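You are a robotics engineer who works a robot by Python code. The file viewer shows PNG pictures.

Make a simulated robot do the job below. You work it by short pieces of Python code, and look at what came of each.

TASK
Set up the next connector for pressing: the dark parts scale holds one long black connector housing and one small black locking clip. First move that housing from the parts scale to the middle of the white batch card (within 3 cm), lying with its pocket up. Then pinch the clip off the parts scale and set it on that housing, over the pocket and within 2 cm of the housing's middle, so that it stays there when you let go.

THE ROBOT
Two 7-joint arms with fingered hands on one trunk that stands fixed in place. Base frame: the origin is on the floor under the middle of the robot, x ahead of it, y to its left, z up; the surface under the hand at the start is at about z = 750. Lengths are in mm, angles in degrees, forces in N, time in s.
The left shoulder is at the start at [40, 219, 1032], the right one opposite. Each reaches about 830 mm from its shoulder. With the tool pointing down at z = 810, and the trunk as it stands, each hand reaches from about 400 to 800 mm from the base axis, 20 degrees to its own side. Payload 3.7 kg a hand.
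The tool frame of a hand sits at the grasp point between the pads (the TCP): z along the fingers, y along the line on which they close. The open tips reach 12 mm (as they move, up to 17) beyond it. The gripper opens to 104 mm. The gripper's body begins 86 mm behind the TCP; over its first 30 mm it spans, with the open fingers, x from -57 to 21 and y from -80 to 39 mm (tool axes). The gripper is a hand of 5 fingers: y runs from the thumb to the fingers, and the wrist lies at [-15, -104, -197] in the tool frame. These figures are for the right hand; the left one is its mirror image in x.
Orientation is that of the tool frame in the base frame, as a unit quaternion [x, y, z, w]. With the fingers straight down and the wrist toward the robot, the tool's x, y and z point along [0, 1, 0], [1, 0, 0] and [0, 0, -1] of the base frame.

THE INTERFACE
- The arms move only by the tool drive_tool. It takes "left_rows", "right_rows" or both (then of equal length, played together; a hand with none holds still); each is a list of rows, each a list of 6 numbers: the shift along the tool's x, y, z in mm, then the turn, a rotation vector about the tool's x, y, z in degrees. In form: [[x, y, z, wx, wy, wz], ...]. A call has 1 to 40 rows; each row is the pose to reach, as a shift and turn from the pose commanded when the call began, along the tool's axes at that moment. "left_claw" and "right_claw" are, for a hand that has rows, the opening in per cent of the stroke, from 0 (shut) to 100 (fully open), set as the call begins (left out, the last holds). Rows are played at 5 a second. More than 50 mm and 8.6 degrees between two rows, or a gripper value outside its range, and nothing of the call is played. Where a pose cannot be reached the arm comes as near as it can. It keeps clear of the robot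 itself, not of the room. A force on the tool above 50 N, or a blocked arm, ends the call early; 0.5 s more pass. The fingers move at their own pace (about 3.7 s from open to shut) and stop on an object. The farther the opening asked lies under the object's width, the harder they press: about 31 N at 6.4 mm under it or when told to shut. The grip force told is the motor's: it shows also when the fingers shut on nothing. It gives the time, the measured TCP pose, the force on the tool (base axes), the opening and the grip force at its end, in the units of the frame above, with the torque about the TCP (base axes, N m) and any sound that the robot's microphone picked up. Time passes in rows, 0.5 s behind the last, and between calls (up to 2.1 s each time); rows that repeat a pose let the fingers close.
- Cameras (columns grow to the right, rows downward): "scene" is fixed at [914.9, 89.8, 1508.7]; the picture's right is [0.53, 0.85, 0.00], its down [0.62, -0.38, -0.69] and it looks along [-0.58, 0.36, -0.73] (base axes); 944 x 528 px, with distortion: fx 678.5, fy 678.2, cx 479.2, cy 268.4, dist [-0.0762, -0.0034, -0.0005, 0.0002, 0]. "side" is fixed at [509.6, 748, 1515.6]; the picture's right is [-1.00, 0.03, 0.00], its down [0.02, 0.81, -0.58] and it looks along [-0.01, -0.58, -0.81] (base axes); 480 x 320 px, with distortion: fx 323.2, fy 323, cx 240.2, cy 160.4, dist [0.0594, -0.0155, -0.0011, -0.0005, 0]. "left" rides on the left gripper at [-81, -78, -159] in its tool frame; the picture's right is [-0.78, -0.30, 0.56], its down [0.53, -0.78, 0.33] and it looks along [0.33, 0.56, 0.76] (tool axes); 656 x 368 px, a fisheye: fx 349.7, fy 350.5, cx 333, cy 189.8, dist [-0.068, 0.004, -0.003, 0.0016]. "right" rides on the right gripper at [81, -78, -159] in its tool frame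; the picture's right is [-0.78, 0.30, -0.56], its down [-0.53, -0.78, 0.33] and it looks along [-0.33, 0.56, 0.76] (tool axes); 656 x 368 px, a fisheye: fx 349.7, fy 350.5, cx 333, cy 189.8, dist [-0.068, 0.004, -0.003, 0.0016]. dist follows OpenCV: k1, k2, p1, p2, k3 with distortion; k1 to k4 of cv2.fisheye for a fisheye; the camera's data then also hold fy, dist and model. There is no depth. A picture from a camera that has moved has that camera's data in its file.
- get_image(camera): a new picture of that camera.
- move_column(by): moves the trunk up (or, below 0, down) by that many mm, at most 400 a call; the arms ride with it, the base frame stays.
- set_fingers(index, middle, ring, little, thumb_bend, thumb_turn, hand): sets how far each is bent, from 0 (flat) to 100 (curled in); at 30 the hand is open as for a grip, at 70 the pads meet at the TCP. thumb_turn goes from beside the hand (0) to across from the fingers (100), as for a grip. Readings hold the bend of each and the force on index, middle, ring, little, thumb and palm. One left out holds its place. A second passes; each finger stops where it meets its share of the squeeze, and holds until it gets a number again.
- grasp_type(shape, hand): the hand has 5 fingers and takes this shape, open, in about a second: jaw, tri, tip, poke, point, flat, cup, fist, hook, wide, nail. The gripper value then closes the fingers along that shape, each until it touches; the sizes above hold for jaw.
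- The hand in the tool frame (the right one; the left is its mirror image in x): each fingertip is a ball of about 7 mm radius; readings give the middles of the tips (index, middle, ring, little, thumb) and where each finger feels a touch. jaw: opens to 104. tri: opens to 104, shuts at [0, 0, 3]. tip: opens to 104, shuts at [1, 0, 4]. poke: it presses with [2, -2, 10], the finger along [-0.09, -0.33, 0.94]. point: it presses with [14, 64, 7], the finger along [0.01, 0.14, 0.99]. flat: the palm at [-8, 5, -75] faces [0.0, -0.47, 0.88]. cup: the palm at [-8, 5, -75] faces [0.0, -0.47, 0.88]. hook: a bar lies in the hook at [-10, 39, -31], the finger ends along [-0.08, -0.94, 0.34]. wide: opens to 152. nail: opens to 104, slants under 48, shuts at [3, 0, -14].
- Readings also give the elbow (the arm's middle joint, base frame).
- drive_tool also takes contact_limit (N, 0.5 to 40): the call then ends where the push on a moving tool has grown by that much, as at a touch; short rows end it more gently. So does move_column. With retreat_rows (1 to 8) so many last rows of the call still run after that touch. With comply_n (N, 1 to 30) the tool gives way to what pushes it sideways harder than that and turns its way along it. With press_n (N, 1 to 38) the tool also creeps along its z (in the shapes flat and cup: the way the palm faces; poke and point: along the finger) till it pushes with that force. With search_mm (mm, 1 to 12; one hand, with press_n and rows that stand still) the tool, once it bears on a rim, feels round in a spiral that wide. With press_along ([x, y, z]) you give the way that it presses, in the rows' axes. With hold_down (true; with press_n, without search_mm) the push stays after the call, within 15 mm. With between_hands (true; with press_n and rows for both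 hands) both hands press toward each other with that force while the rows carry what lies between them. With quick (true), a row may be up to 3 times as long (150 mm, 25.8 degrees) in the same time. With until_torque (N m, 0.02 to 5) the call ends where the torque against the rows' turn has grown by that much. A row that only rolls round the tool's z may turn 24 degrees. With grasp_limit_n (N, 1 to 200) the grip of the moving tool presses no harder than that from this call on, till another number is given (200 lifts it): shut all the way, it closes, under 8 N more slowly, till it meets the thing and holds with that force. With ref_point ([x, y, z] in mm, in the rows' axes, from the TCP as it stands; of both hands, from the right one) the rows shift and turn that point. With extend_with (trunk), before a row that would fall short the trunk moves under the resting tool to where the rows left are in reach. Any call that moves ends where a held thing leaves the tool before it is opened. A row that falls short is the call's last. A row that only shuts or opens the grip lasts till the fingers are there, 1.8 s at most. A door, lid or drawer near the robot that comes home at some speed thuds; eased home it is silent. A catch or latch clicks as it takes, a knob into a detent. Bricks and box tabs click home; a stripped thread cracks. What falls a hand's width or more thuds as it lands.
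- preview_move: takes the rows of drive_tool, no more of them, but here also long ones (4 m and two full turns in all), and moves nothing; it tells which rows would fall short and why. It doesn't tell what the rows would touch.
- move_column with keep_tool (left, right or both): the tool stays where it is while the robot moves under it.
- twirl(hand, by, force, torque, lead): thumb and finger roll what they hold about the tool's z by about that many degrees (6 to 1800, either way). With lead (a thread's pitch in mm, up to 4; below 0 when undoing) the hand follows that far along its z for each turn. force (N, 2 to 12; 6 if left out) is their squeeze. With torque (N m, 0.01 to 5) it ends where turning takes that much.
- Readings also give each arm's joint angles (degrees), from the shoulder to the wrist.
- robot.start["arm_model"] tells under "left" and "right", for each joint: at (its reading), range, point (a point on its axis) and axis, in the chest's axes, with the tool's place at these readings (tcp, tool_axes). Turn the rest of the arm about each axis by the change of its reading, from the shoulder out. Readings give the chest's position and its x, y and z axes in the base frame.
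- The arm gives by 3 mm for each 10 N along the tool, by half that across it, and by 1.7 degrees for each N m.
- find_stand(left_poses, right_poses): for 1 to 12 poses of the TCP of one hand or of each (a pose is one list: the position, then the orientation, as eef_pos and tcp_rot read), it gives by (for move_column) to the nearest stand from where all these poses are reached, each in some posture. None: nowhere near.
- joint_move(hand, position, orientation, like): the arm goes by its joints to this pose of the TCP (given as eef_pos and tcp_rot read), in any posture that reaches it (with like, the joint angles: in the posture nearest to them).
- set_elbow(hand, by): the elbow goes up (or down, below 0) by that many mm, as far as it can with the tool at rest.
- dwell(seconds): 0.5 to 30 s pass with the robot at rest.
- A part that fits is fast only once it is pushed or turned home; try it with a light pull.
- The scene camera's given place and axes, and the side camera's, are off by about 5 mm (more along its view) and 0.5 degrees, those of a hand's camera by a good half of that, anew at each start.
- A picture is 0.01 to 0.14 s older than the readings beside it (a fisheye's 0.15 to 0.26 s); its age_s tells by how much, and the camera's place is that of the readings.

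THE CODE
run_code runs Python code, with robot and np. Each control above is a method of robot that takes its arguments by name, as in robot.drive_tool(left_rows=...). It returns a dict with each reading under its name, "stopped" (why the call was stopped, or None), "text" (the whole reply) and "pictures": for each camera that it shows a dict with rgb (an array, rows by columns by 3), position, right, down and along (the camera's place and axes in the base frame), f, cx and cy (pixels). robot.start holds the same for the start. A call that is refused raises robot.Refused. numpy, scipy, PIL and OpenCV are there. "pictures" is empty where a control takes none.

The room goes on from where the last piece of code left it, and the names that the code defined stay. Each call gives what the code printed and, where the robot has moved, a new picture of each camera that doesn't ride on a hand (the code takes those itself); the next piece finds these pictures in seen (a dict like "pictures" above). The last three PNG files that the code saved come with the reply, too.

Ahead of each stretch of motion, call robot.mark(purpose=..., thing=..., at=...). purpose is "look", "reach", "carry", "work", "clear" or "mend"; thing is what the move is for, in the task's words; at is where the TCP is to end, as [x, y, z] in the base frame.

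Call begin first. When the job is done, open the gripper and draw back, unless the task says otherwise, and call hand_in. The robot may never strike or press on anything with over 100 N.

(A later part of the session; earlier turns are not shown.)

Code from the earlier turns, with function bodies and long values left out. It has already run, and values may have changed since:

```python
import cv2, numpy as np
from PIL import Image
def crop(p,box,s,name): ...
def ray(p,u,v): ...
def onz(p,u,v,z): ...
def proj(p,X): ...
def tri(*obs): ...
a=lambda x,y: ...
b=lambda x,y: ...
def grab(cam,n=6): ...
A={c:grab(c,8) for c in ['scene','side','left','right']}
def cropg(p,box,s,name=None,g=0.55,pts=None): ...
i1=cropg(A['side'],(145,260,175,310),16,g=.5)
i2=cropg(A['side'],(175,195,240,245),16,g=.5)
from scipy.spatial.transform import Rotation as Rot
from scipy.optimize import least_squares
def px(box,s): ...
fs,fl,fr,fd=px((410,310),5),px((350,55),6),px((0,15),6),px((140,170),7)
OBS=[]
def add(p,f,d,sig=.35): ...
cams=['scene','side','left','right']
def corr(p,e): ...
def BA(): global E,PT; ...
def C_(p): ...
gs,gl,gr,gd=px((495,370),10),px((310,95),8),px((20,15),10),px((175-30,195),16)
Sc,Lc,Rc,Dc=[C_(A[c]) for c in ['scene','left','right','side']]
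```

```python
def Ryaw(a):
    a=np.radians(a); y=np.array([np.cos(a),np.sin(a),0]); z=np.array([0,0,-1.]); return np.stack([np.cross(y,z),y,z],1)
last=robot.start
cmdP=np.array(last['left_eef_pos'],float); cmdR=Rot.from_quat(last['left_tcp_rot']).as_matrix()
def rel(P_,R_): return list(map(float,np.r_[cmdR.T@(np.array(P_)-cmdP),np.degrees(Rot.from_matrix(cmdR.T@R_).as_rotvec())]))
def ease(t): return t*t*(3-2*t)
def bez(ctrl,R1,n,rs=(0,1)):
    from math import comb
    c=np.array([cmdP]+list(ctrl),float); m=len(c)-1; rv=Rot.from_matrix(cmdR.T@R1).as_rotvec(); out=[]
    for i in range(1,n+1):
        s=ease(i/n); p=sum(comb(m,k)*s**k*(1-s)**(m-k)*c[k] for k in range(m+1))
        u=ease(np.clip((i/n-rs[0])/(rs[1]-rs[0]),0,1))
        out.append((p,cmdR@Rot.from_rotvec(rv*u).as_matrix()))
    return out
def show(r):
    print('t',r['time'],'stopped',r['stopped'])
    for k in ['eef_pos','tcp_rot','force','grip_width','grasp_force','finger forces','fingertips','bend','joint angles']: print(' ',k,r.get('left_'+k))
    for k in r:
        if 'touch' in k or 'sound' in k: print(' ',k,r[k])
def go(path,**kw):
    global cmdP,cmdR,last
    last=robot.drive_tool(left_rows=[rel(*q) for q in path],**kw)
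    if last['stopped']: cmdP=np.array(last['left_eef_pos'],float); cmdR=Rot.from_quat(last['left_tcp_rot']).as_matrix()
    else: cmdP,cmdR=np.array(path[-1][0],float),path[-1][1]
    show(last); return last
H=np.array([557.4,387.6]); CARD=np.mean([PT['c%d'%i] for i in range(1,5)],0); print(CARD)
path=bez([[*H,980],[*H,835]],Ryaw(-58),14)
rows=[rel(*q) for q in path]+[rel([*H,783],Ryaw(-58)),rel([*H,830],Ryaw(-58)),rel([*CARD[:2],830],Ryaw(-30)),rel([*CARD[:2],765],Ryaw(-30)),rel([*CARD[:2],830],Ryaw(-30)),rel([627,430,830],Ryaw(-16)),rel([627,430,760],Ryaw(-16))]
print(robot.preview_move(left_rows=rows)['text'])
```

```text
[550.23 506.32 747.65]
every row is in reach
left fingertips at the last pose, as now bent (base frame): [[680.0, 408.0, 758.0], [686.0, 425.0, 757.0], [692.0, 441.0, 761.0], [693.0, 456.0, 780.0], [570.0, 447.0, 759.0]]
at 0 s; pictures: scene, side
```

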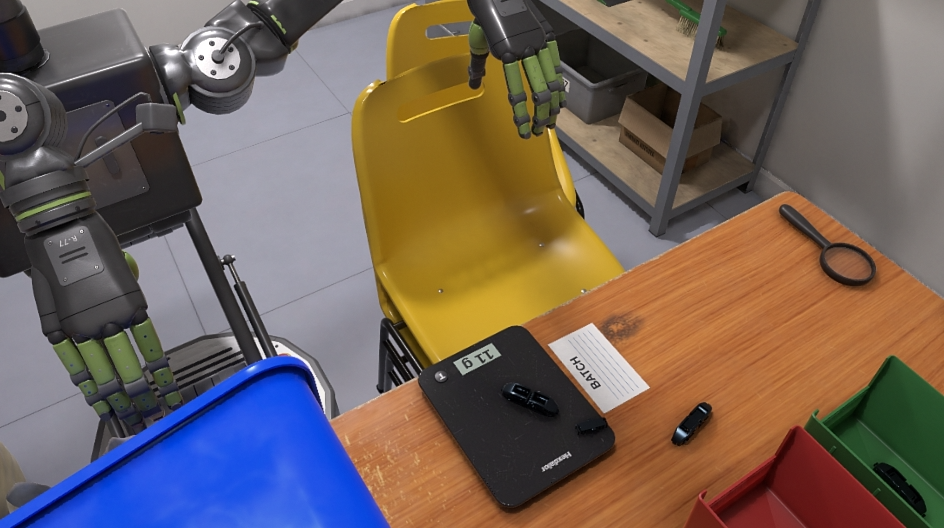

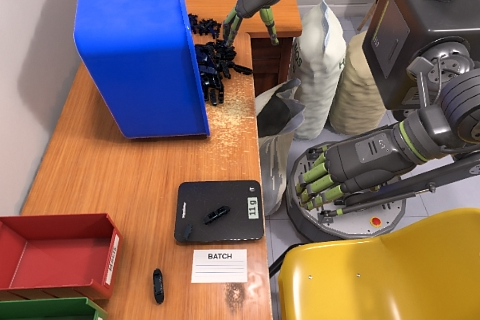

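```python
robot.mark(purpose='reach',thing='connector housing',at=[557.4,387.6,784])
r=robot.grasp_type(shape='tri',hand='left')
path=bez([[*H,980],[*H,822]],Ryaw(-58),15)
go(path,left_claw=40)
def G(c,n=6):
    p=grab(c,n); p['cam']=c; return p
L1=G('left',8); R1=last
Image.fromarray(L1['rgb']).resize((1312,736),Image.BICUBIC).save('a.png')
```

```text
t 5.0 stopped None
  eef_pos [556.1, 388.0, 823.9]
  tcp_rot [0.962, 0.274, 0.002, -0.003]
  force [-0.3, 0.0, 0.8]
  grip_width 41.5
  grasp_force 0.0
  finger forces [0.0, 0.0, 0.1, 0.1, 0.0, 0.0]
  fingertips [[-9.1, 26.8, 4.3], [8.1, 27.0, 4.4], [25.4, -7.1, -54.8], [36.1, -8.4, -61.8], [0.0, -29.4, 3.2]]
  bend [54.0, 54.0, 95.0, 96.0, 53.0, 100.0]
  joint angles [-65.8, 127.0, 42.3, 63.2, 153.4, -57.2, -74.3]
at 5 s; pictures: scene, side, a.png
```

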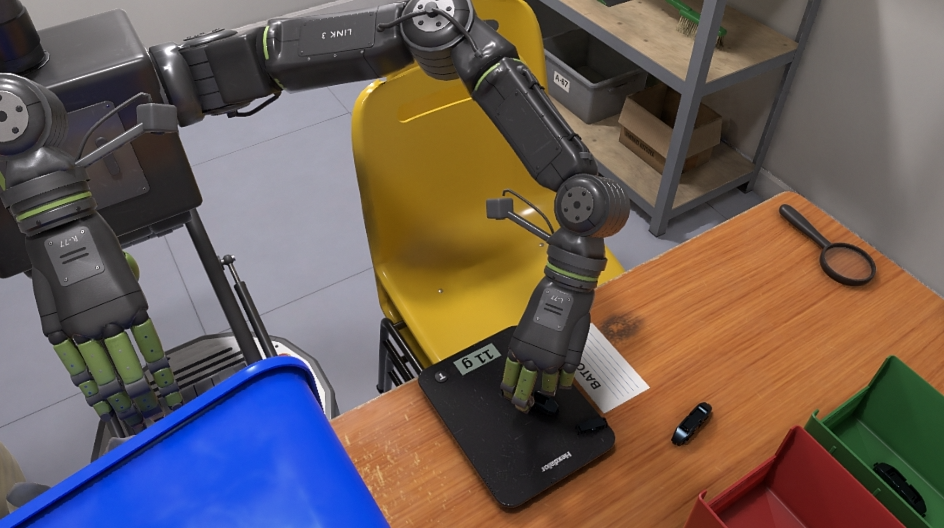

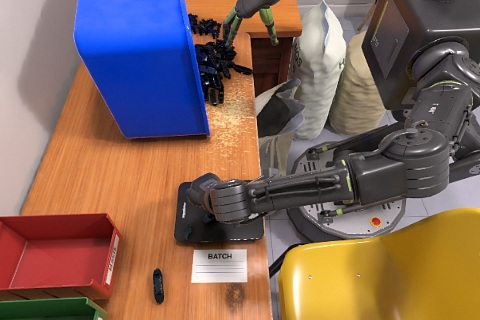

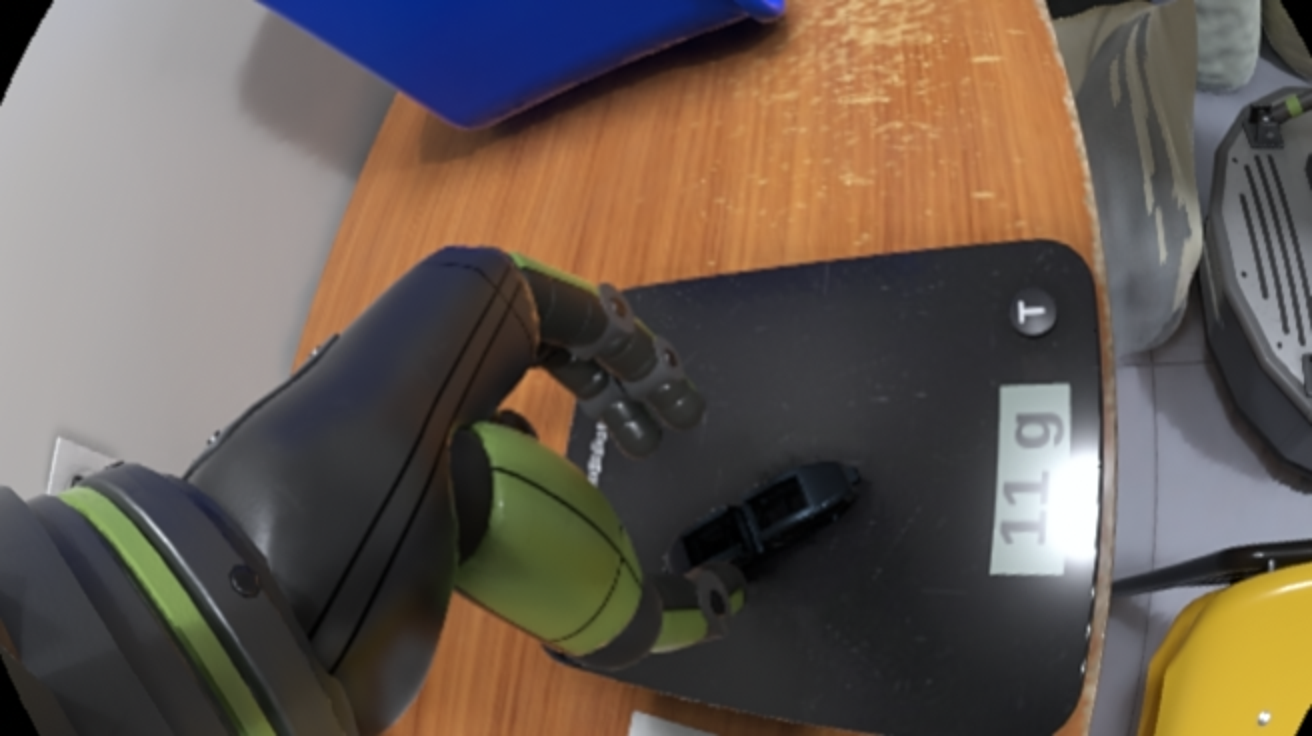

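```python
def tips(r):
    R_=Rot.from_quat(r['left_tcp_rot']).as_matrix(); return np.array(r['left_eef_pos'])+np.array(r['left_fingertips'])@R_.T
rr=robot.get_image(camera='left'); print(rr['text'])
cropg(C_(L1),(290,170,450,330),7,'a.png',g=.5,pts=np.vstack([tips(R1)[[0,1,4]],[538.48, 375.78, 784.21],[576.27, 399.39, 784.]]))
cropg(C_(L1),(470,135,570,305),6,'b.png',g=1,pts=[PT['d%d'%i] for i in range(1,5)])
print(R1['left_elbow'],R1['chest position'])
```

```text
taken
[230.8, 462.7, 1101.0] [1.5, 2.6, 1032.6]
at 5 s; pictures: a.png, b.png
```

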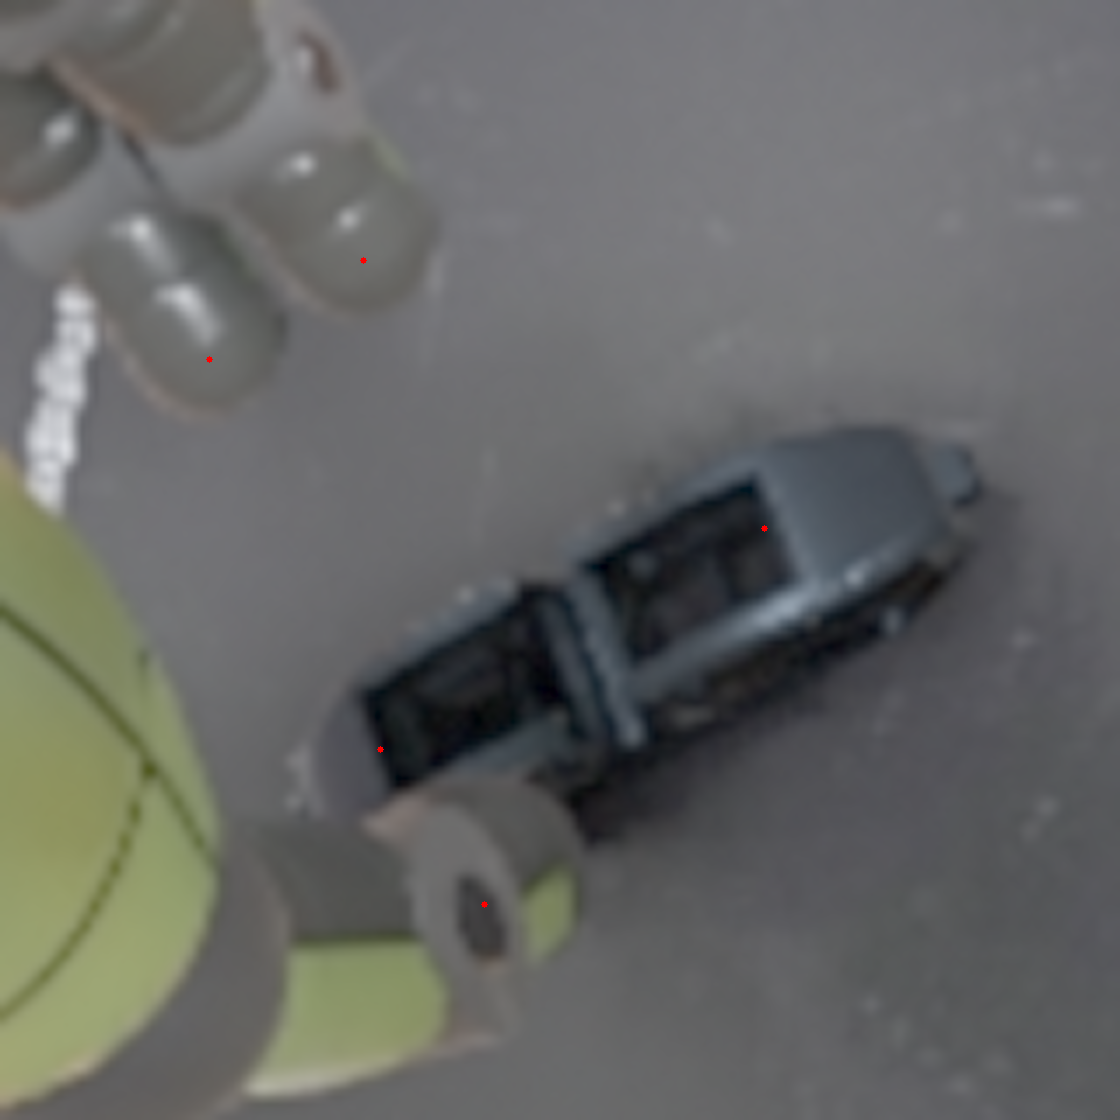

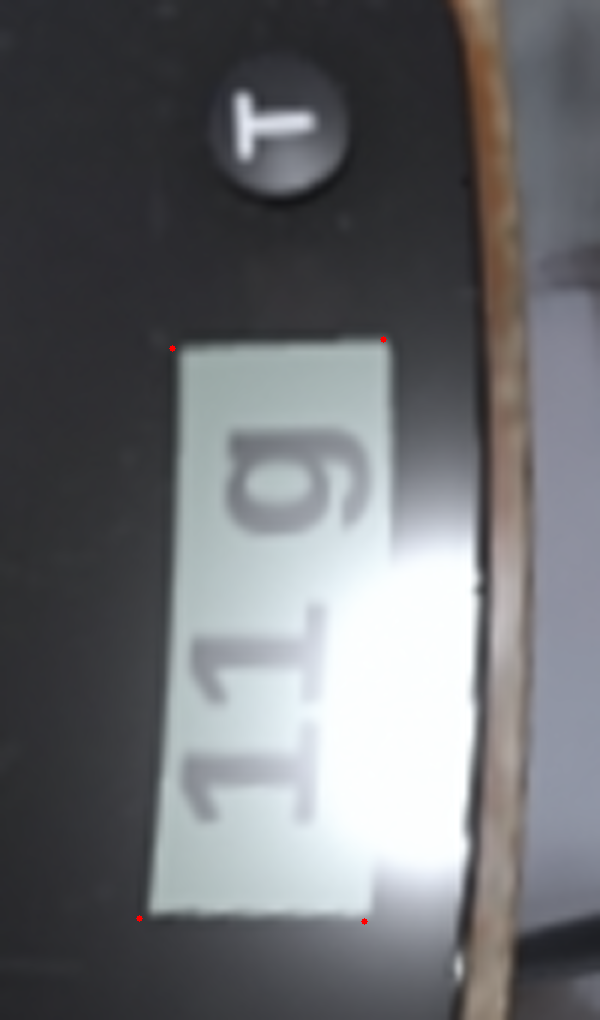

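```python
f1=px((290,170),7); f2=px((470,135),6)
add(L1,f2,dict(d1=(372,916),d2=(148,914),d3=(180,346),d4=(390,340)))
add(L1,f1,dict(p1=(798,584),p2=(757,474),p3=(357,695)),.7)
add(A['scene'],gs,dict(p1=(205,143),p2=(168,212),p3=(497,352)),.6)
s=BA()
Sc=C_(A['scene']); Lc1=C_(L1)
zt=np.mean([PT['p%d'%i][2] for i in (1,2,3)])
print([onz(Sc,*gs(*q),zt) for q in [(205,143),(168,212),(497,352),(540,288)]])
print('notch',onz(Lc1,*f1(565,555),zt+1),onz(Lc1,*f1(640,725),zt+1),'tab',onz(Lc1,*f1(975,470),770))
Lc,Rc,Dc=[C_(A[c]) for c in ['left','right','side']]
print('clip',tri((Sc,*gs(965,545)),(Lc,*gl(737,152)),(Rc,*gr(447,198)),(Dc,*gd(685,580))))
rows=[rel([*H,783],Ryaw(-58)),rel([*H,830],Ryaw(-58)),rel([*CARD[:2],830],Ryaw(-30)),rel([*CARD[:2],765],Ryaw(-30)),rel([*CARD[:2],830],Ryaw(-30)),rel([627,430,830],Ryaw(-16)),rel([627,430,760],Ryaw(-16))]
print(robot.preview_move(left_rows=rows)['text'])
```

```text
cost 9.294358183882053 108
{'scene': array([ 1.31,  1.9 ,  2.85, -0.22,  0.02,  0.18]), 'side': array([ 1.1 ,  1.24,  0.51, -0.25,  0.18,  0.19]), 'left': array([-0.29,  0.29, -2.91, -0.13,  0.02, -0.08]), 'right': array([-0.13, -0.15, -1.87, -0.03, -0.01,  0.07])}
c1 [484.65 470.04 747.5 ] [0.92 1.07 2.72]
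c2 [486.81 546.52 747.49] [1.   1.32 2.72]
c3 [614.55 543.61 747.53] [1.25 1.37 2.72]
c4 [612.58 466.9  747.5 ] [1.2  1.14 2.72]
d1 [451.93 398.77 765.8 ] [0.78 0.84 2.54]
d2 [476.84 398.83 765.83] [0.8  0.85 2.54]
d3 [476.84 337.36 765.81] [0.77 0.72 2.53]
d4 [452.02 337.67 765.82] [0.73 0.72 2.54]
p1 [534.52 381.35 784.35] [1.03 0.91 2.52]
p2 [540.19 371.37 784.09] [1.05 0.89 2.5 ]
p3 [579.37 394.7  785.06] [1.19 0.98 2.45]
[array([534.36, 380.98, 784.5 ]), array([540.38, 371.34, 784.5 ]), array([578.83, 394.26, 784.5 ]), array([574.19, 404.13, 784.5 ])]
notch [558.39 379.91 785.5 ] [548.   395.41 785.5 ] tab [523.88 367.7  770.  ]
clip (array([626.56, 430.55, 773.91]), [0.6003944714068827, 0.9105165790700579, 0.38759306829522144, 0.06793716088213309])
left hand would fall short: row 1, 4, 7 (row 1: joint 1, 5 at its end (1 is at the shoulder); short by 8.0 mm and 0.0 degrees; another posture of the arm reaches the last pose; with extend_with the robot looks for a place from which the rows are in reach)
left fingertips at the last pose, as now bent (base frame): [[650.0, 414.0, 757.0], [655.0, 431.0, 757.0], [627.0, 456.0, 816.0], [629.0, 467.0, 823.0], [599.0, 438.0, 758.0]]
at 5 s; pictures: scene, side
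```

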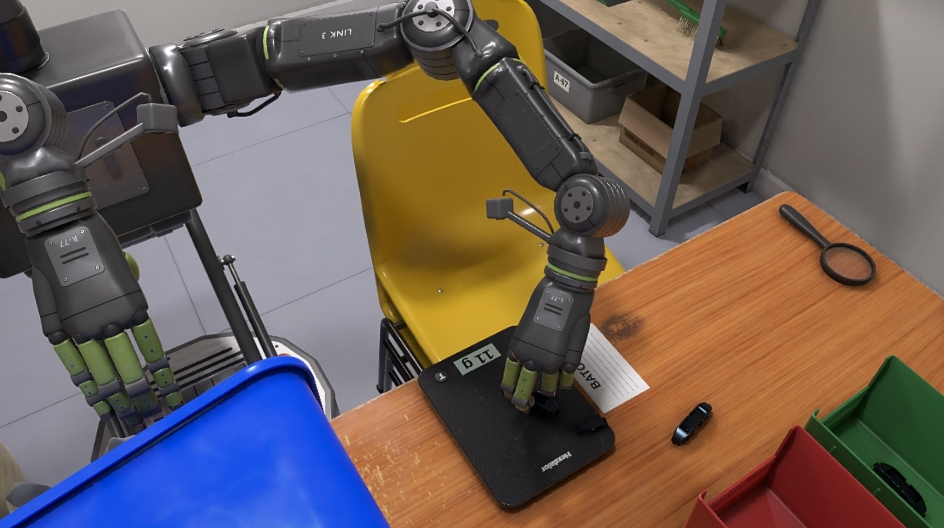

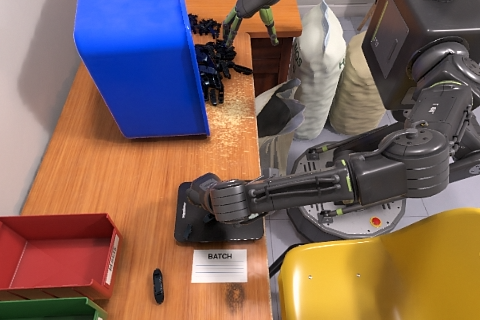

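```python
AM=robot.start['arm_model']['left']
def fk(q):
    R_=np.eye(3);t=np.zeros(3);el=None
    for i in range(7):
        ax=np.array(AM['axis'][i]);ax/=np.linalg.norm(ax);p=np.array(AM['point'][i])
        if i==3: el=R_@p+t
        Ri=Rot.from_rotvec(ax*np.radians(q[i]-AM['at'][i])).as_matrix()
        t=t+R_@(p-Ri@p);R_=R_@Ri
    return R_@AM['tcp']+t,R_@np.array(AM['tool_axes']).T,el
q0=np.array(R1['left_joint angles']);ch=np.array(R1['chest position'])
print(fk(q0)[0]+ch,fk(q0)[2]+ch)
lo,hi=np.array(AM['range']).T
def ik(P_,R_,dz,q1,qi):
    def res(x):
        p,r,_=fk(np.r_[q1,x]); return np.r_[p+ch+[0,0,dz]-P_,200*Rot.from_matrix(r@R_.T).as_rotvec()]
    s=least_squares(res,qi[1:]); q=np.r_[q1,s.x]; return q,s.cost,fk(q)[2]+ch+[0,0,dz]
poses={'h':([*H,782],-58),'card':([*CARD[:2],763],-30),'card16':([*CARD[:2],763],-16),'clip':([627,430,760],-16),'clipup':([627,430,820],-16)}
for dz in (0,-40,-80,-120):
    for n,(p,y) in poses.items():
        q,c,el=ik(np.array(p),Ryaw(y),dz,-64,q0); print(dz,n,q.round(0),round(c,2),el.round(0))
print(robot.find_stand(left_poses=[list(map(float,[*p,*Rot.from_matrix(Ryaw(y)).as_quat()])) for p,y in poses.values()])['text'])
print('bin rim low',tri((Dc,210,137),(Rc,192,165)),'top corner ray',[onz(Sc,295,358,z) for z in (1000,1050,1100)])
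print('chair top',tri((Sc,365,92),(Dc,478,212)))
```

```text
[556.48 387.32 828.  ] [ 231.13  464.63 1103.42]
0 h [-64. 138.  16.  61. 187. -52. -95.] 0.0 [ 264.  428. 1122.]
0 card [-64. 135.   0.  56. 205. -44. -91.] 0.28 [ 251.  444. 1114.]
0 card16 [-64. 120.  28.  66. 151. -31. -47.] 0.0 [ 198.  490. 1091.]
0 clip [-64. 148.   0.  64. 213. -25. -75.] 88.55 [ 292.  386. 1134.]
0 clipup [-64. 136.  28.  59. 155. -34. -36.] 0.0 [ 259.  434. 1121.]
-40 h [-64. 129.  35.  62. 161. -56. -79.] 0.0 [ 238.  457. 1072.]
-40 card [-64. 121.  32.  58. 157. -47. -64.] 0.0 [ 202.  487. 1054.]
-40 card16 [-64. 114.  42.  68. 131. -39. -34.] 0.0 [ 177.  503. 1044.]
-40 clip [-64. 141.  16.  58. 175. -30. -49.] 0.0 [ 273.  416. 1086.]
-40 clipup [-64. 131.  42.  59. 136. -42. -26.] 0.0 [ 244.  449. 1077.]
-80 h [-64. 126.  47.  62. 149. -62. -70.] 0.0 [ 226.  467. 1029.]
-80 card [-64. 117.  45.  58. 141. -53. -54.] 0.0 [ 188.  496. 1010.]
-80 card16 [-64. 112.  52.  68. 121. -47. -28.] 0.0 [ 166.  508. 1002.]
-80 clip [-64. 133.  35.  59. 143. -38. -30.] 0.0 [ 250.  444. 1038.]
-80 clipup [-64. 129.  52.  57. 126. -49. -21.] 0.0 [ 239.  454. 1037.]
-120 h [-64. 125.  56.  61. 142. -68. -65.] 0.0 [222. 470. 990.]
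-120 card [-64. 116.  55.  57. 132. -60. -49.] 0.0 [183. 498. 971.]
-120 card16 [-64. 111.  60.  67. 115. -54. -25.] 0.0 [163. 509. 963.]
-120 clip [-64. 130.  47.  58. 130. -46. -23.] 0.0 [241. 453. 996.]
-120 clipup [-64. 129.  60.  54. 120. -57. -19.] 0.0 [238. 453. 999.]
by: 0.0
bin rim low (array([581.74, 127.59, 762.74]), [2.126490152660652, 2.126490152660368]) top corner ray [array([ 518.7 ,  139.31, 1000.  ]), array([ 557.92,  134.55, 1050.  ]), array([ 597.14,  129.79, 1100.  ])]
chair top (array([ -3.57, 448.62, 890.12]), [7.384975709702673, 7.384975709702642])
at 5 s; pictures: scene, side
```

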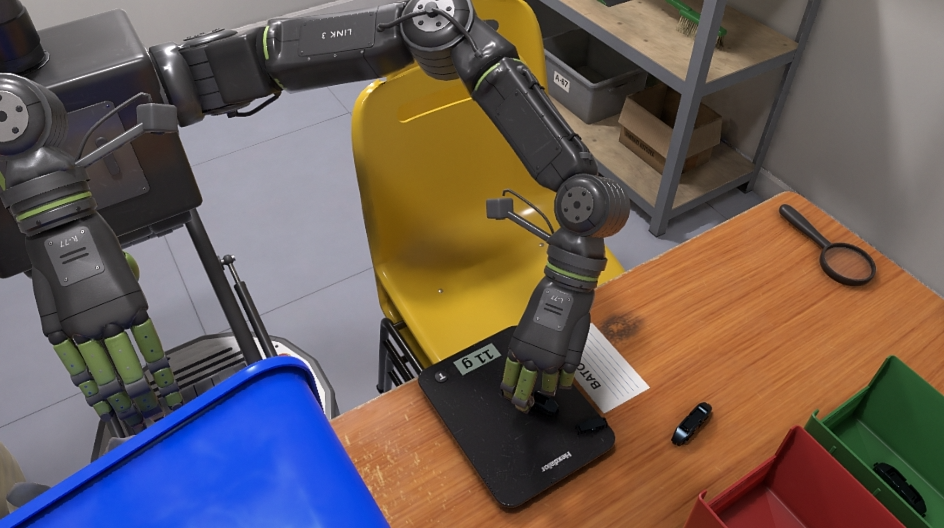

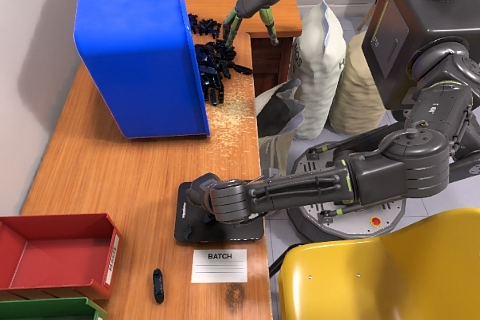

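```python
H=np.array([556.9,387.8])
robot.mark(purpose='reach',thing='connector housing',at=[556.9,387.8,782])
last=robot.move_column(by=-90,keep_tool='left'); show(last); print(last['left_elbow'],last['chest position'],last['right_eef_pos'],last['right_force'])
print(cmdP)
rows=[rel([*H,781],Ryaw(-58)),rel([*H,830],Ryaw(-58)),rel([*CARD[:2],830],Ryaw(-16)),rel([*CARD[:2],760],Ryaw(-16)),rel([*CARD[:2],830],Ryaw(-16)),rel([627,430,830],Ryaw(-16)),rel([627,430,750],Ryaw(-16))]
print(robot.preview_move(left_rows=rows)['text'])
print(robot.preview_move(left_rows=[[0,0,0,0,0,0]])['text'],tips(last))
L2=G('left',6);R2=last
cropg(C_(L2),(290,170,450,330),7,'a.png',g=.5,pts=np.vstack([tips(R2)[[0,1,4]],PT['p1'],PT['p2'],PT['p3']]))
```

```text
t 7.1 stopped None
  eef_pos [555.7, 387.1, 822.9]
  tcp_rot [0.962, 0.274, 0.001, -0.002]
  force [0.1, 1.0, -0.2]
  grip_width 41.5
  grasp_force 0.0
  finger forces [0.0, 0.1, 0.0, 0.1, 0.1, 0.0]
  fingertips [[-9.1, 26.8, 4.3], [8.1, 27.0, 4.4], [25.4, -7.1, -54.8], [36.1, -8.4, -61.8], [0.0, -29.4, 3.2]]
  bend [54.0, 54.0, 95.0, 96.0, 53.0, 100.0]
  joint angles [-55.7, 128.7, 41.3, 61.0, 152.2, -66.2, -68.5]
[220.6, 457.6, 1047.8] [0.6, 0.9, 944.9] [457.0, 28.3, 927.2] [-0.1, -0.1, 0.4]
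[557.4 387.6 822. ]
every row is in reach
left fingertips at the last pose, as now bent (base frame): [[650.0, 414.0, 747.0], [654.0, 431.0, 747.0], [626.0, 456.0, 806.0], [629.0, 467.0, 813.0], [598.0, 438.0, 748.0]]
every row is in reach
left fingertips at the last pose, as now bent (base frame): [[563.0, 360.0, 819.0], [578.0, 369.0, 819.0], [574.0, 407.0, 878.0], [583.0, 414.0, 885.0], [541.0, 413.0, 820.0]] [[562.09 359.55 818.48]
 [576.81 368.44 818.44]
 [573.5  406.28 877.8 ]
 [581.91 412.99 884.84]
 [540.21 412.1  819.8 ]]
at 7 s; pictures: scene, side, a.png
```

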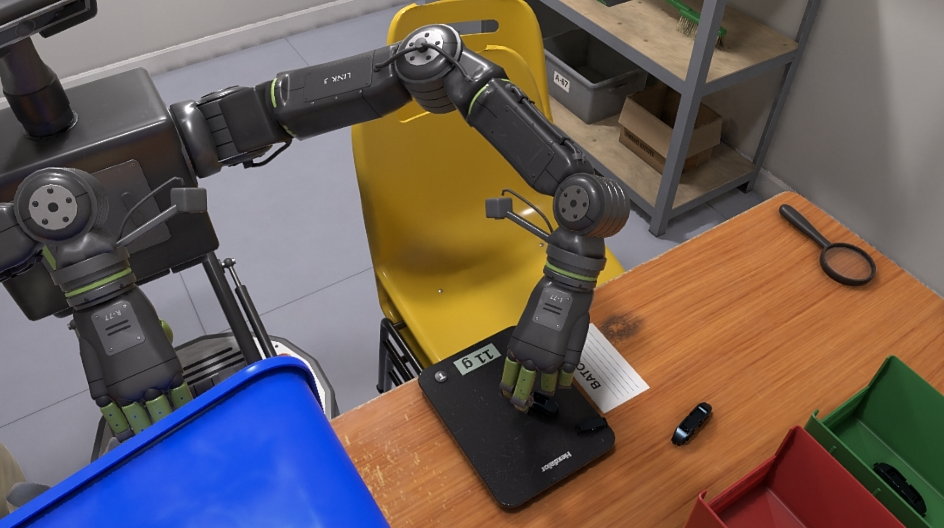

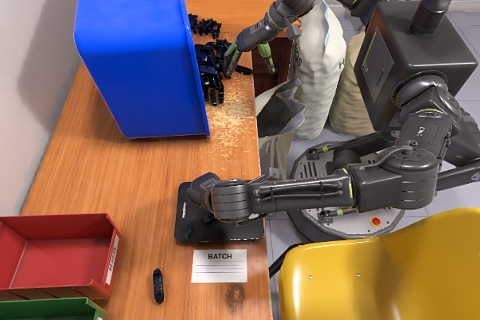

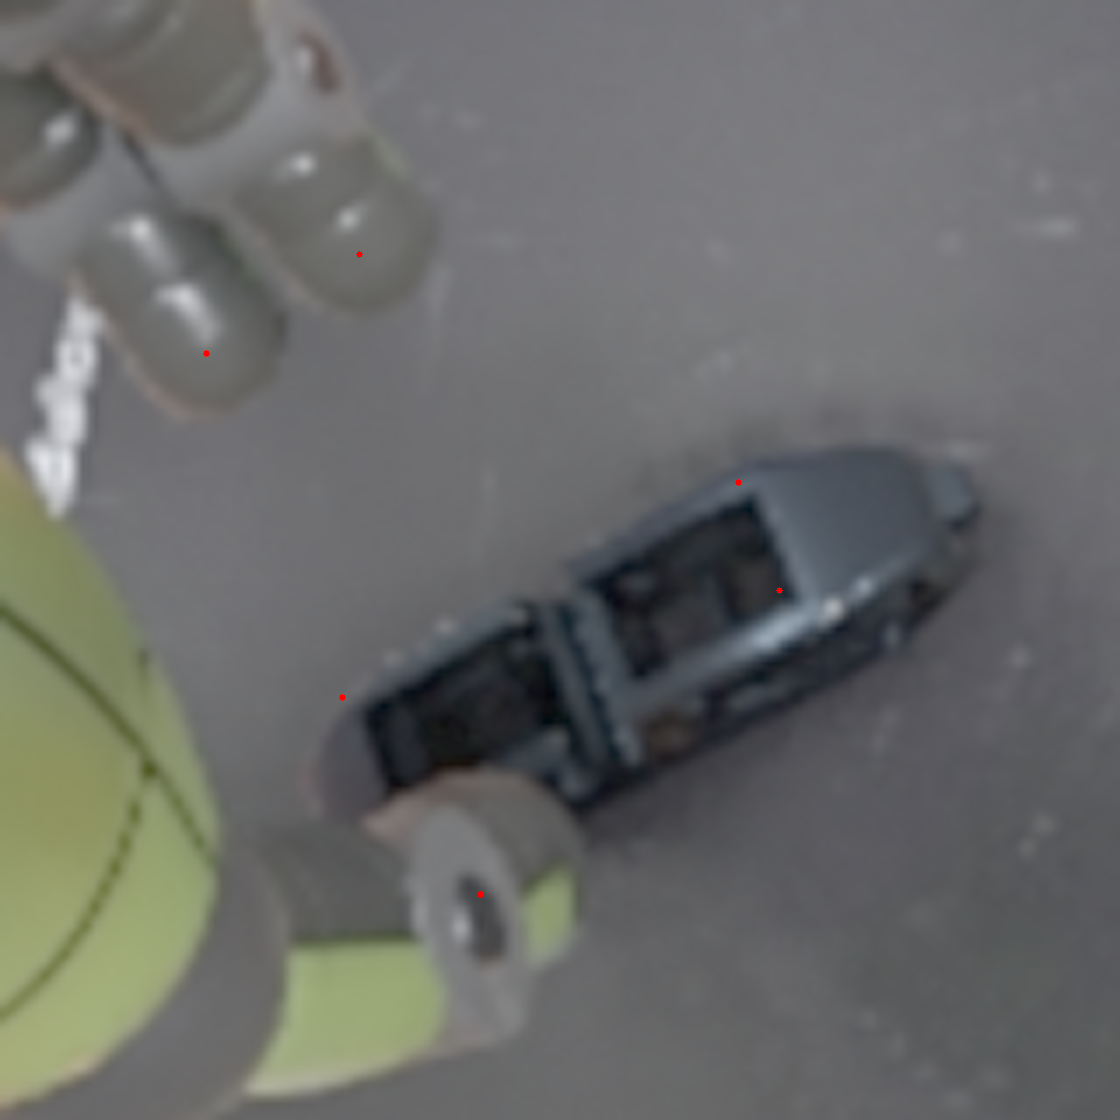

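```python
cmdP=np.array([556.8,387.7,822.5])
Hg=H+np.array([0.53,-0.85])*1.2
go(bez([[*Hg,781.5]],Ryaw(-58.5),6),contact_limit=4)
L3=G('left',6);R3=last
cropg(C_(L3),(260,160,440,330),6,'a.png',g=.5,pts=np.vstack([tips(R3)[[0,1,4]],PT['p1'],PT['p2'],PT['p3']]))
```

```text
t 9.3 stopped None
  eef_pos [558.2, 388.0, 783.4]
  tcp_rot [0.963, 0.27, 0.0, -0.002]
  force [-0.4, 0.4, -0.7]
  grip_width 41.5
  grasp_force 0.0
  finger forces [0.0, 0.0, 0.1, 0.0, 0.0, 0.0]
  fingertips [[-9.1, 26.8, 4.3], [8.1, 27.0, 4.4], [25.4, -7.1, -54.8], [36.1, -8.4, -61.8], [0.0, -29.4, 3.2]]
  bend [54.0, 54.0, 95.0, 96.0, 53.0, 100.0]
  joint angles [-60.6, 127.8, 42.1, 62.0, 152.4, -62.4, -71.4]
at 9 s; pictures: scene, side, a.png
```

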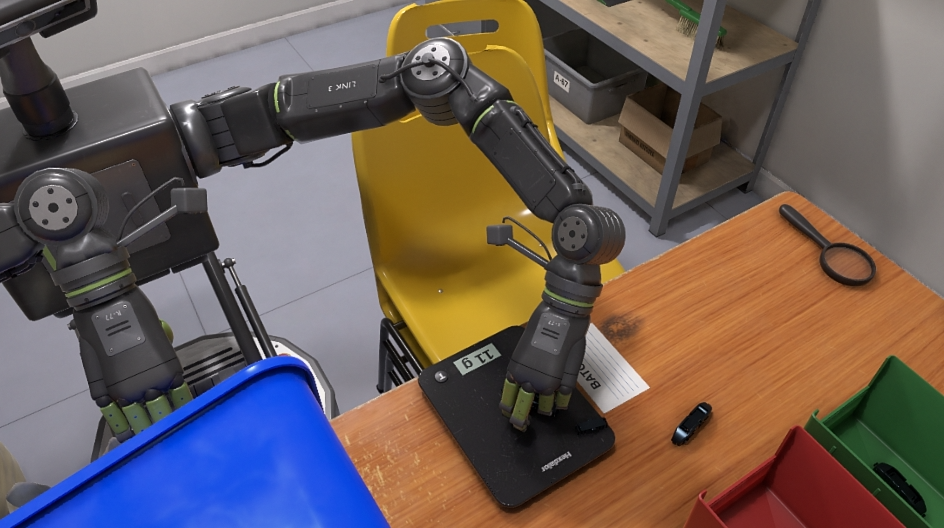

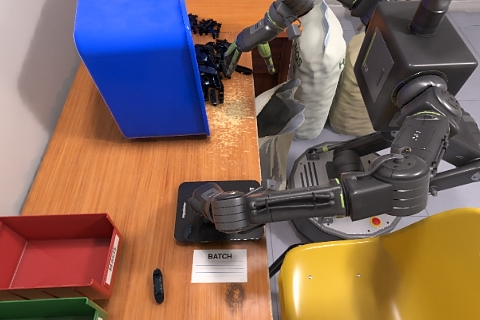

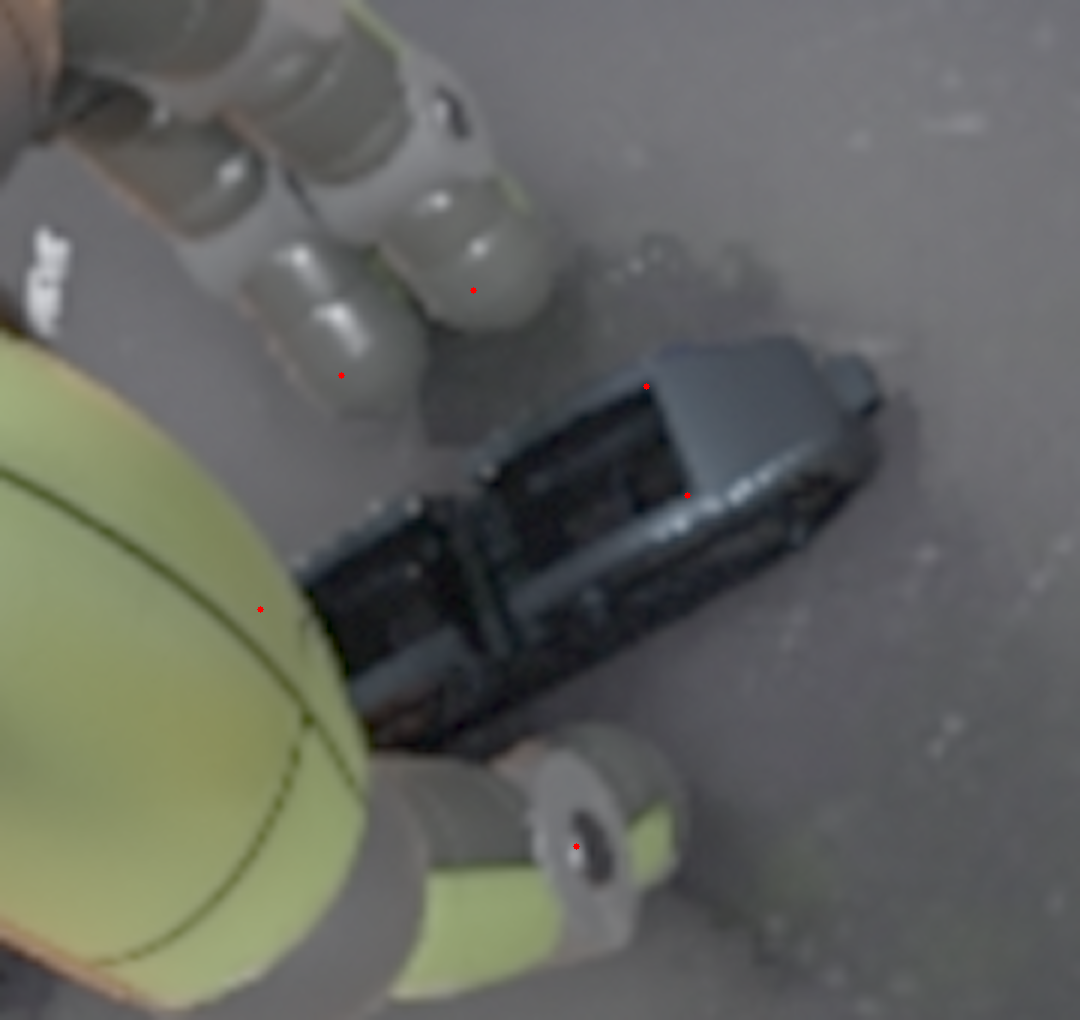

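```python
go([(cmdP+[0,0,-1.2],cmdR)]*6,left_claw=0,grasp_limit_n=8)
print(last['text'])
L4=G('left',6);R4=last
cropg(C_(L4),(260,160,440,330),6,'a.png',g=.5,pts=np.vstack([tips(R4)[[0,1,4]],PT['p1'],PT['p2'],PT['p3']]))
```

```text
t 11.0 stopped None
  eef_pos [556.2, 387.6, 781.2]
  tcp_rot [0.963, 0.27, 0.0, -0.002]
  force [0.1, -0.4, 0.1]
  grip_width 13.8
  grasp_force 8.3
  finger forces [2.8, 2.8, 0.0, 0.1, 5.5, 0.0]
  fingertips [[-7.7, 12.0, 4.2], [8.7, 12.4, 4.7], [24.8, -6.6, -57.0], [36.6, -7.8, -63.7], [-0.3, -16.8, 2.6]]
  bend [66.0, 67.0, 96.0, 98.0, 63.0, 100.0]
  joint angles [-60.7, 127.8, 42.1, 62.1, 152.4, -62.3, -71.4]
  left_touch [[-8.5, 7.2, 3.9], [8.8, 6.0, 4.6], None, None, [0.6, -11.5, 3.1]]
time: 11.0
left_eef_pos: [556.2, 387.6, 781.2]
left_tcp_rot: [0.963, 0.27, 0.0, -0.002]
left_force: [0.1, -0.4, 0.1]
left_mean force: [-0.06, 0.14, 0.21]
left_wrist_torque: [0.0, -0.01, 0.02]
left_grip_width: 13.8
left_grasp_force: 8.3
left_shape: tri
left_bend: [66.0, 67.0, 96.0, 98.0, 63.0, 100.0]
left_finger forces: [2.8, 2.8, 0.0, 0.1, 5.5, 0.0]
left_fingertips: [[-7.7, 12.0, 4.2], [8.7, 12.4, 4.7], [24.8, -6.6, -57.0], [36.6, -7.8, -63.7], [-0.3, -16.8, 2.6]]
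left_touch: [[-8.5, 7.2, 3.9], [8.8, 6.0, 4.6], -, -, [0.6, -11.5, 3.1]]
left_joint angles: [-60.7, 127.8, 42.1, 62.1, 152.4, -62.3, -71.4]
left_elbow: [224.8, 461.0, 1029.7]
right_eef_pos: [457.5, 28.3, 927.0]
right_tcp_rot: [0.707, 0.707, -0.001, -0.001]
right_force: [-0.2, -0.6, -0.2]
right_mean force: [-0.12, 0.11, 0.18]
right_wrist_torque: [0.0, -0.03, -0.02]
right_grip_width: 103.7
right_grasp_force: 0.1
right_shape: jaw
right_bend: [30.0, 30.0, 30.0, 30.0, 30.0, 97.0]
right_finger forces: [0.0, 0.1, 0.0, 0.0, 0.0, 0.1]
right_fingertips: [[6.5, 57.8, 2.3], [-11.5, 59.6, 2.9], [-27.7, 59.1, -0.2], [-42.3, 57.3, -18.7], [0.2, -59.3, 1.5]]
right_joint angles: [115.1, 13.9, -84.3, 98.7, -101.1, 94.5, -96.2]
right_elbow: [321.7, -274.4, 1078.2]
left joints allow a turn about the tool's z of: [20.0, -60.0]
trunk travel left (down, up): [-179.0, 292.0]
chest position: [0.6, 0.9, 944.8]
chest axes: [[1.0, 0.0, -0.0016], [0.0, 1.0, -0.0018], [0.0016, 0.0018, 1.0]]
at 11 s; pictures: scene, side, a.png
```

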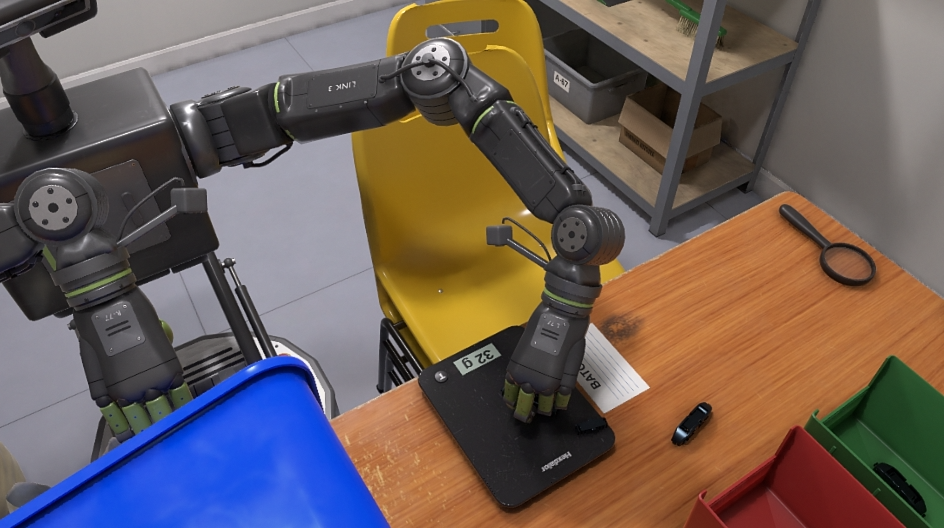

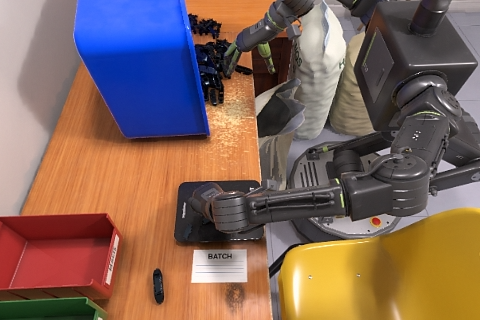

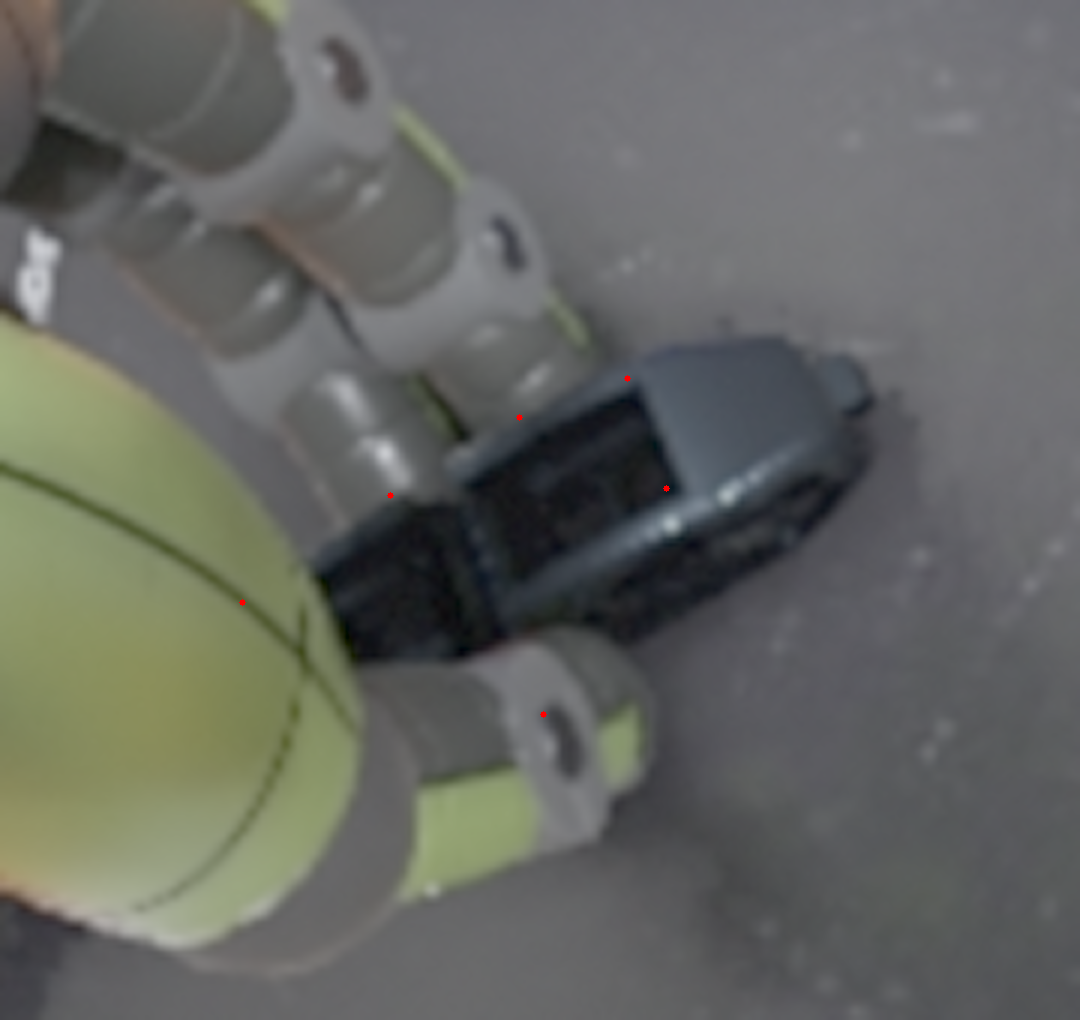

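```python
CARD=np.mean([PT['c%d'%i] for i in range(1,5)],0)
Cg=CARD[:2]+Ryaw(-30)[:2,1]*2.3
robot.mark(purpose='carry',thing='connector housing',at=[float(Cg[0]),float(Cg[1]),762])
p0=cmdP.copy()
path=bez([[*p0[:2],815],[*p0[:2],845],[*Cg,845],[*Cg,810],[*Cg,767]],Ryaw(-30),14,rs=(.15,.85))
for p,_ in path: print(p)
go(path)
L5=G('left',6);R5=last
Image.fromarray(L5['rgb']).resize((1312,736),Image.BICUBIC).save('a.png')
```

```text
[557.54 386.78 782.82]
[557.53 386.97 789.72]
[557.46 388.41 799.73]
[557.2  393.5  811.04]
[556.64 404.85 821.38]
[555.73 423.19 828.43]
[554.59 446.2  830.38]
[553.45 469.2  826.5 ]
[552.54 487.54 817.32]
[551.97 498.89 804.62]
[551.72 503.99 790.86]
[551.65 505.43 778.62]
[551.64 505.61 770.12]
[551.64 505.62 767.  ]
t 14.1 stopped None
  eef_pos [553.0, 506.1, 766.3]
  tcp_rot [0.868, 0.497, 0.002, -0.001]
  force [0.5, 0.8, 0.0]
  grip_width 12.8
  grasp_force 8.2
  finger forces [3.9, 3.8, 0.0, 0.1, 7.8, 0.0]
  fingertips [[-9.1, 11.2, 4.2], [9.0, 10.4, 3.1], [25.0, -4.9, -64.7], [36.8, -6.2, -71.6], [-0.3, -16.8, 2.6]]
  bend [67.0, 67.0, 100.0, 100.0, 62.0, 100.0]
  joint angles [-56.5, 120.5, 33.3, 58.1, 149.6, -52.6, -57.1]
  left_touch [[-9.0, 5.9, 4.1], [8.5, 6.2, 4.2], None, None, [-0.3, -12.0, 3.6]]
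at 14 s; pictures: scene, side, a.png
```

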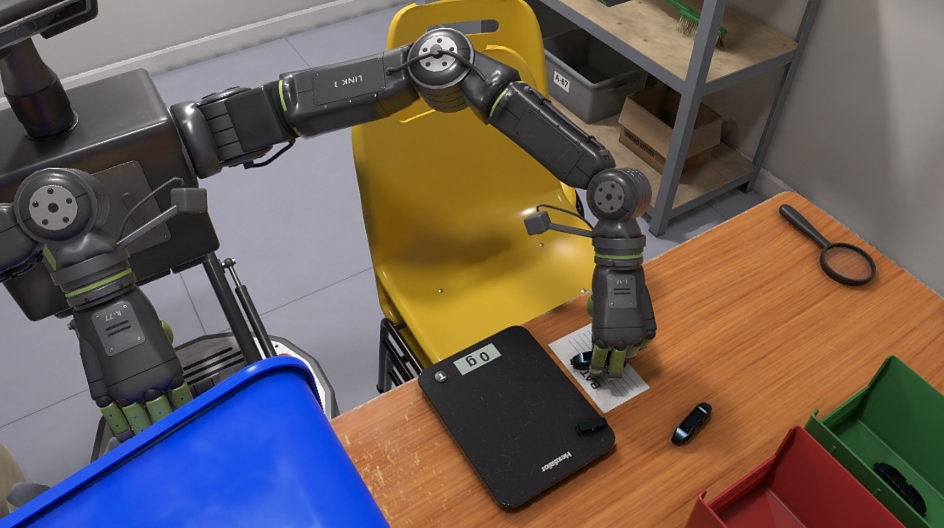

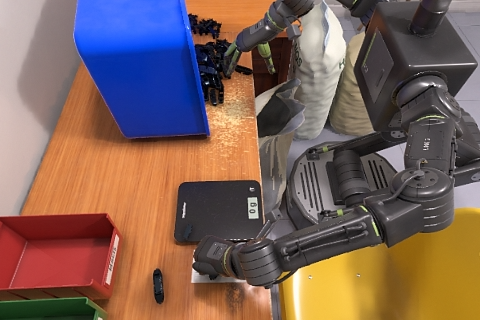

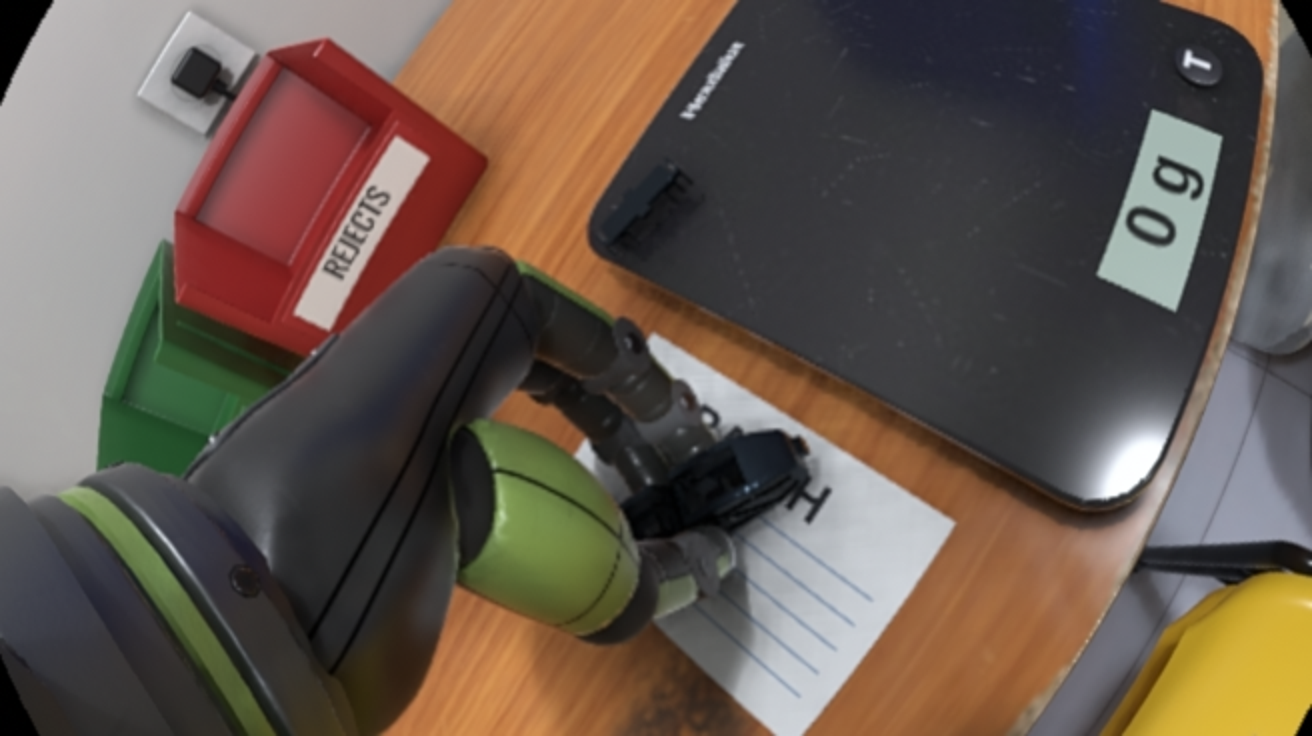

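```python
p0=cmdP.copy()
go([(p0+[0,0,-d],cmdR) for d in (2,3.5,5,6,7,8)],contact_limit=1.5)
print(last['text'][:600])
L6=G('left',8);R6=last
cropg(C_(L6),(285,65,365,140),14,'a.png',g=.5)
cropg(C_(L6),(260,160,490,368),5,'b.png',g=.6)
```

```text
t 15.6 stopped stopped in row 5 (left hand): the force on the tool changed by as much as was asked; the commanded pose now lies on the row's line, as far along as the tool got
  eef_pos [553.0, 505.5, 763.2]
  tcp_rot [0.868, 0.497, 0.003, -0.001]
  force [0.1, -0.2, 0.0]
  grip_width 12.7
  grasp_force 7.4
  finger forces [4.1, 3.9, 0.0, 0.0, 7.9, 0.0]
  fingertips [[-9.1, 11.2, 4.2], [9.0, 10.4, 3.1], [25.0, -4.9, -64.7], [36.8, -6.2, -71.6], [-0.3, -16.8, 2.6]]
  bend [67.0, 67.0, 100.0, 100.0, 62.0, 100.0]
  joint angles [-57.1, 120.4, 33.6, 58.1, 149.7, -52.2, -57.3]
  left_touch [[-9.4, 5.6, 3.0], [8.4, 5.4, 4.2], None, None, [0.0, -12.0, 3.8]]
time: 15.6
left_eef_pos: [553.0, 505.5, 763.2]
left_tcp_rot: [0.868, 0.497, 0.003, -0.001]
left_force: [0.1, -0.2, 0.0]
left_wrist_torque: [-0.02, -0.01, -0.01]
left_grip_width: 12.7
left_grasp_force: 7.4
left_shape: tri
left_bend: [67.0, 67.0, 100.0, 100.0, 62.0, 100.0]
left_finger forces: [4.1, 3.9, 0.0, 0.0, 7.9, 0.0]
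left_fingertips: [[-9.1, 11.2, 4.2], [9.0, 10.4, 3.1], [25.0, -4.9, -64.7], [36.8, -6.2, -71.6], [-0.3, -16.8, 2.6]]
left_touch: [[-9.4, 5.6, 3.0], [8.4, 5.4, 4.2], -, -, [0.0, -12.0, 3.8]]
left_joint angles: [-57.1, 120.4, 33.6, 58.1, 149.7, -52.2, -57.3]
left_elbow: [195.5,
at 16 s; pictures: scene, side, a.png, b.png
```

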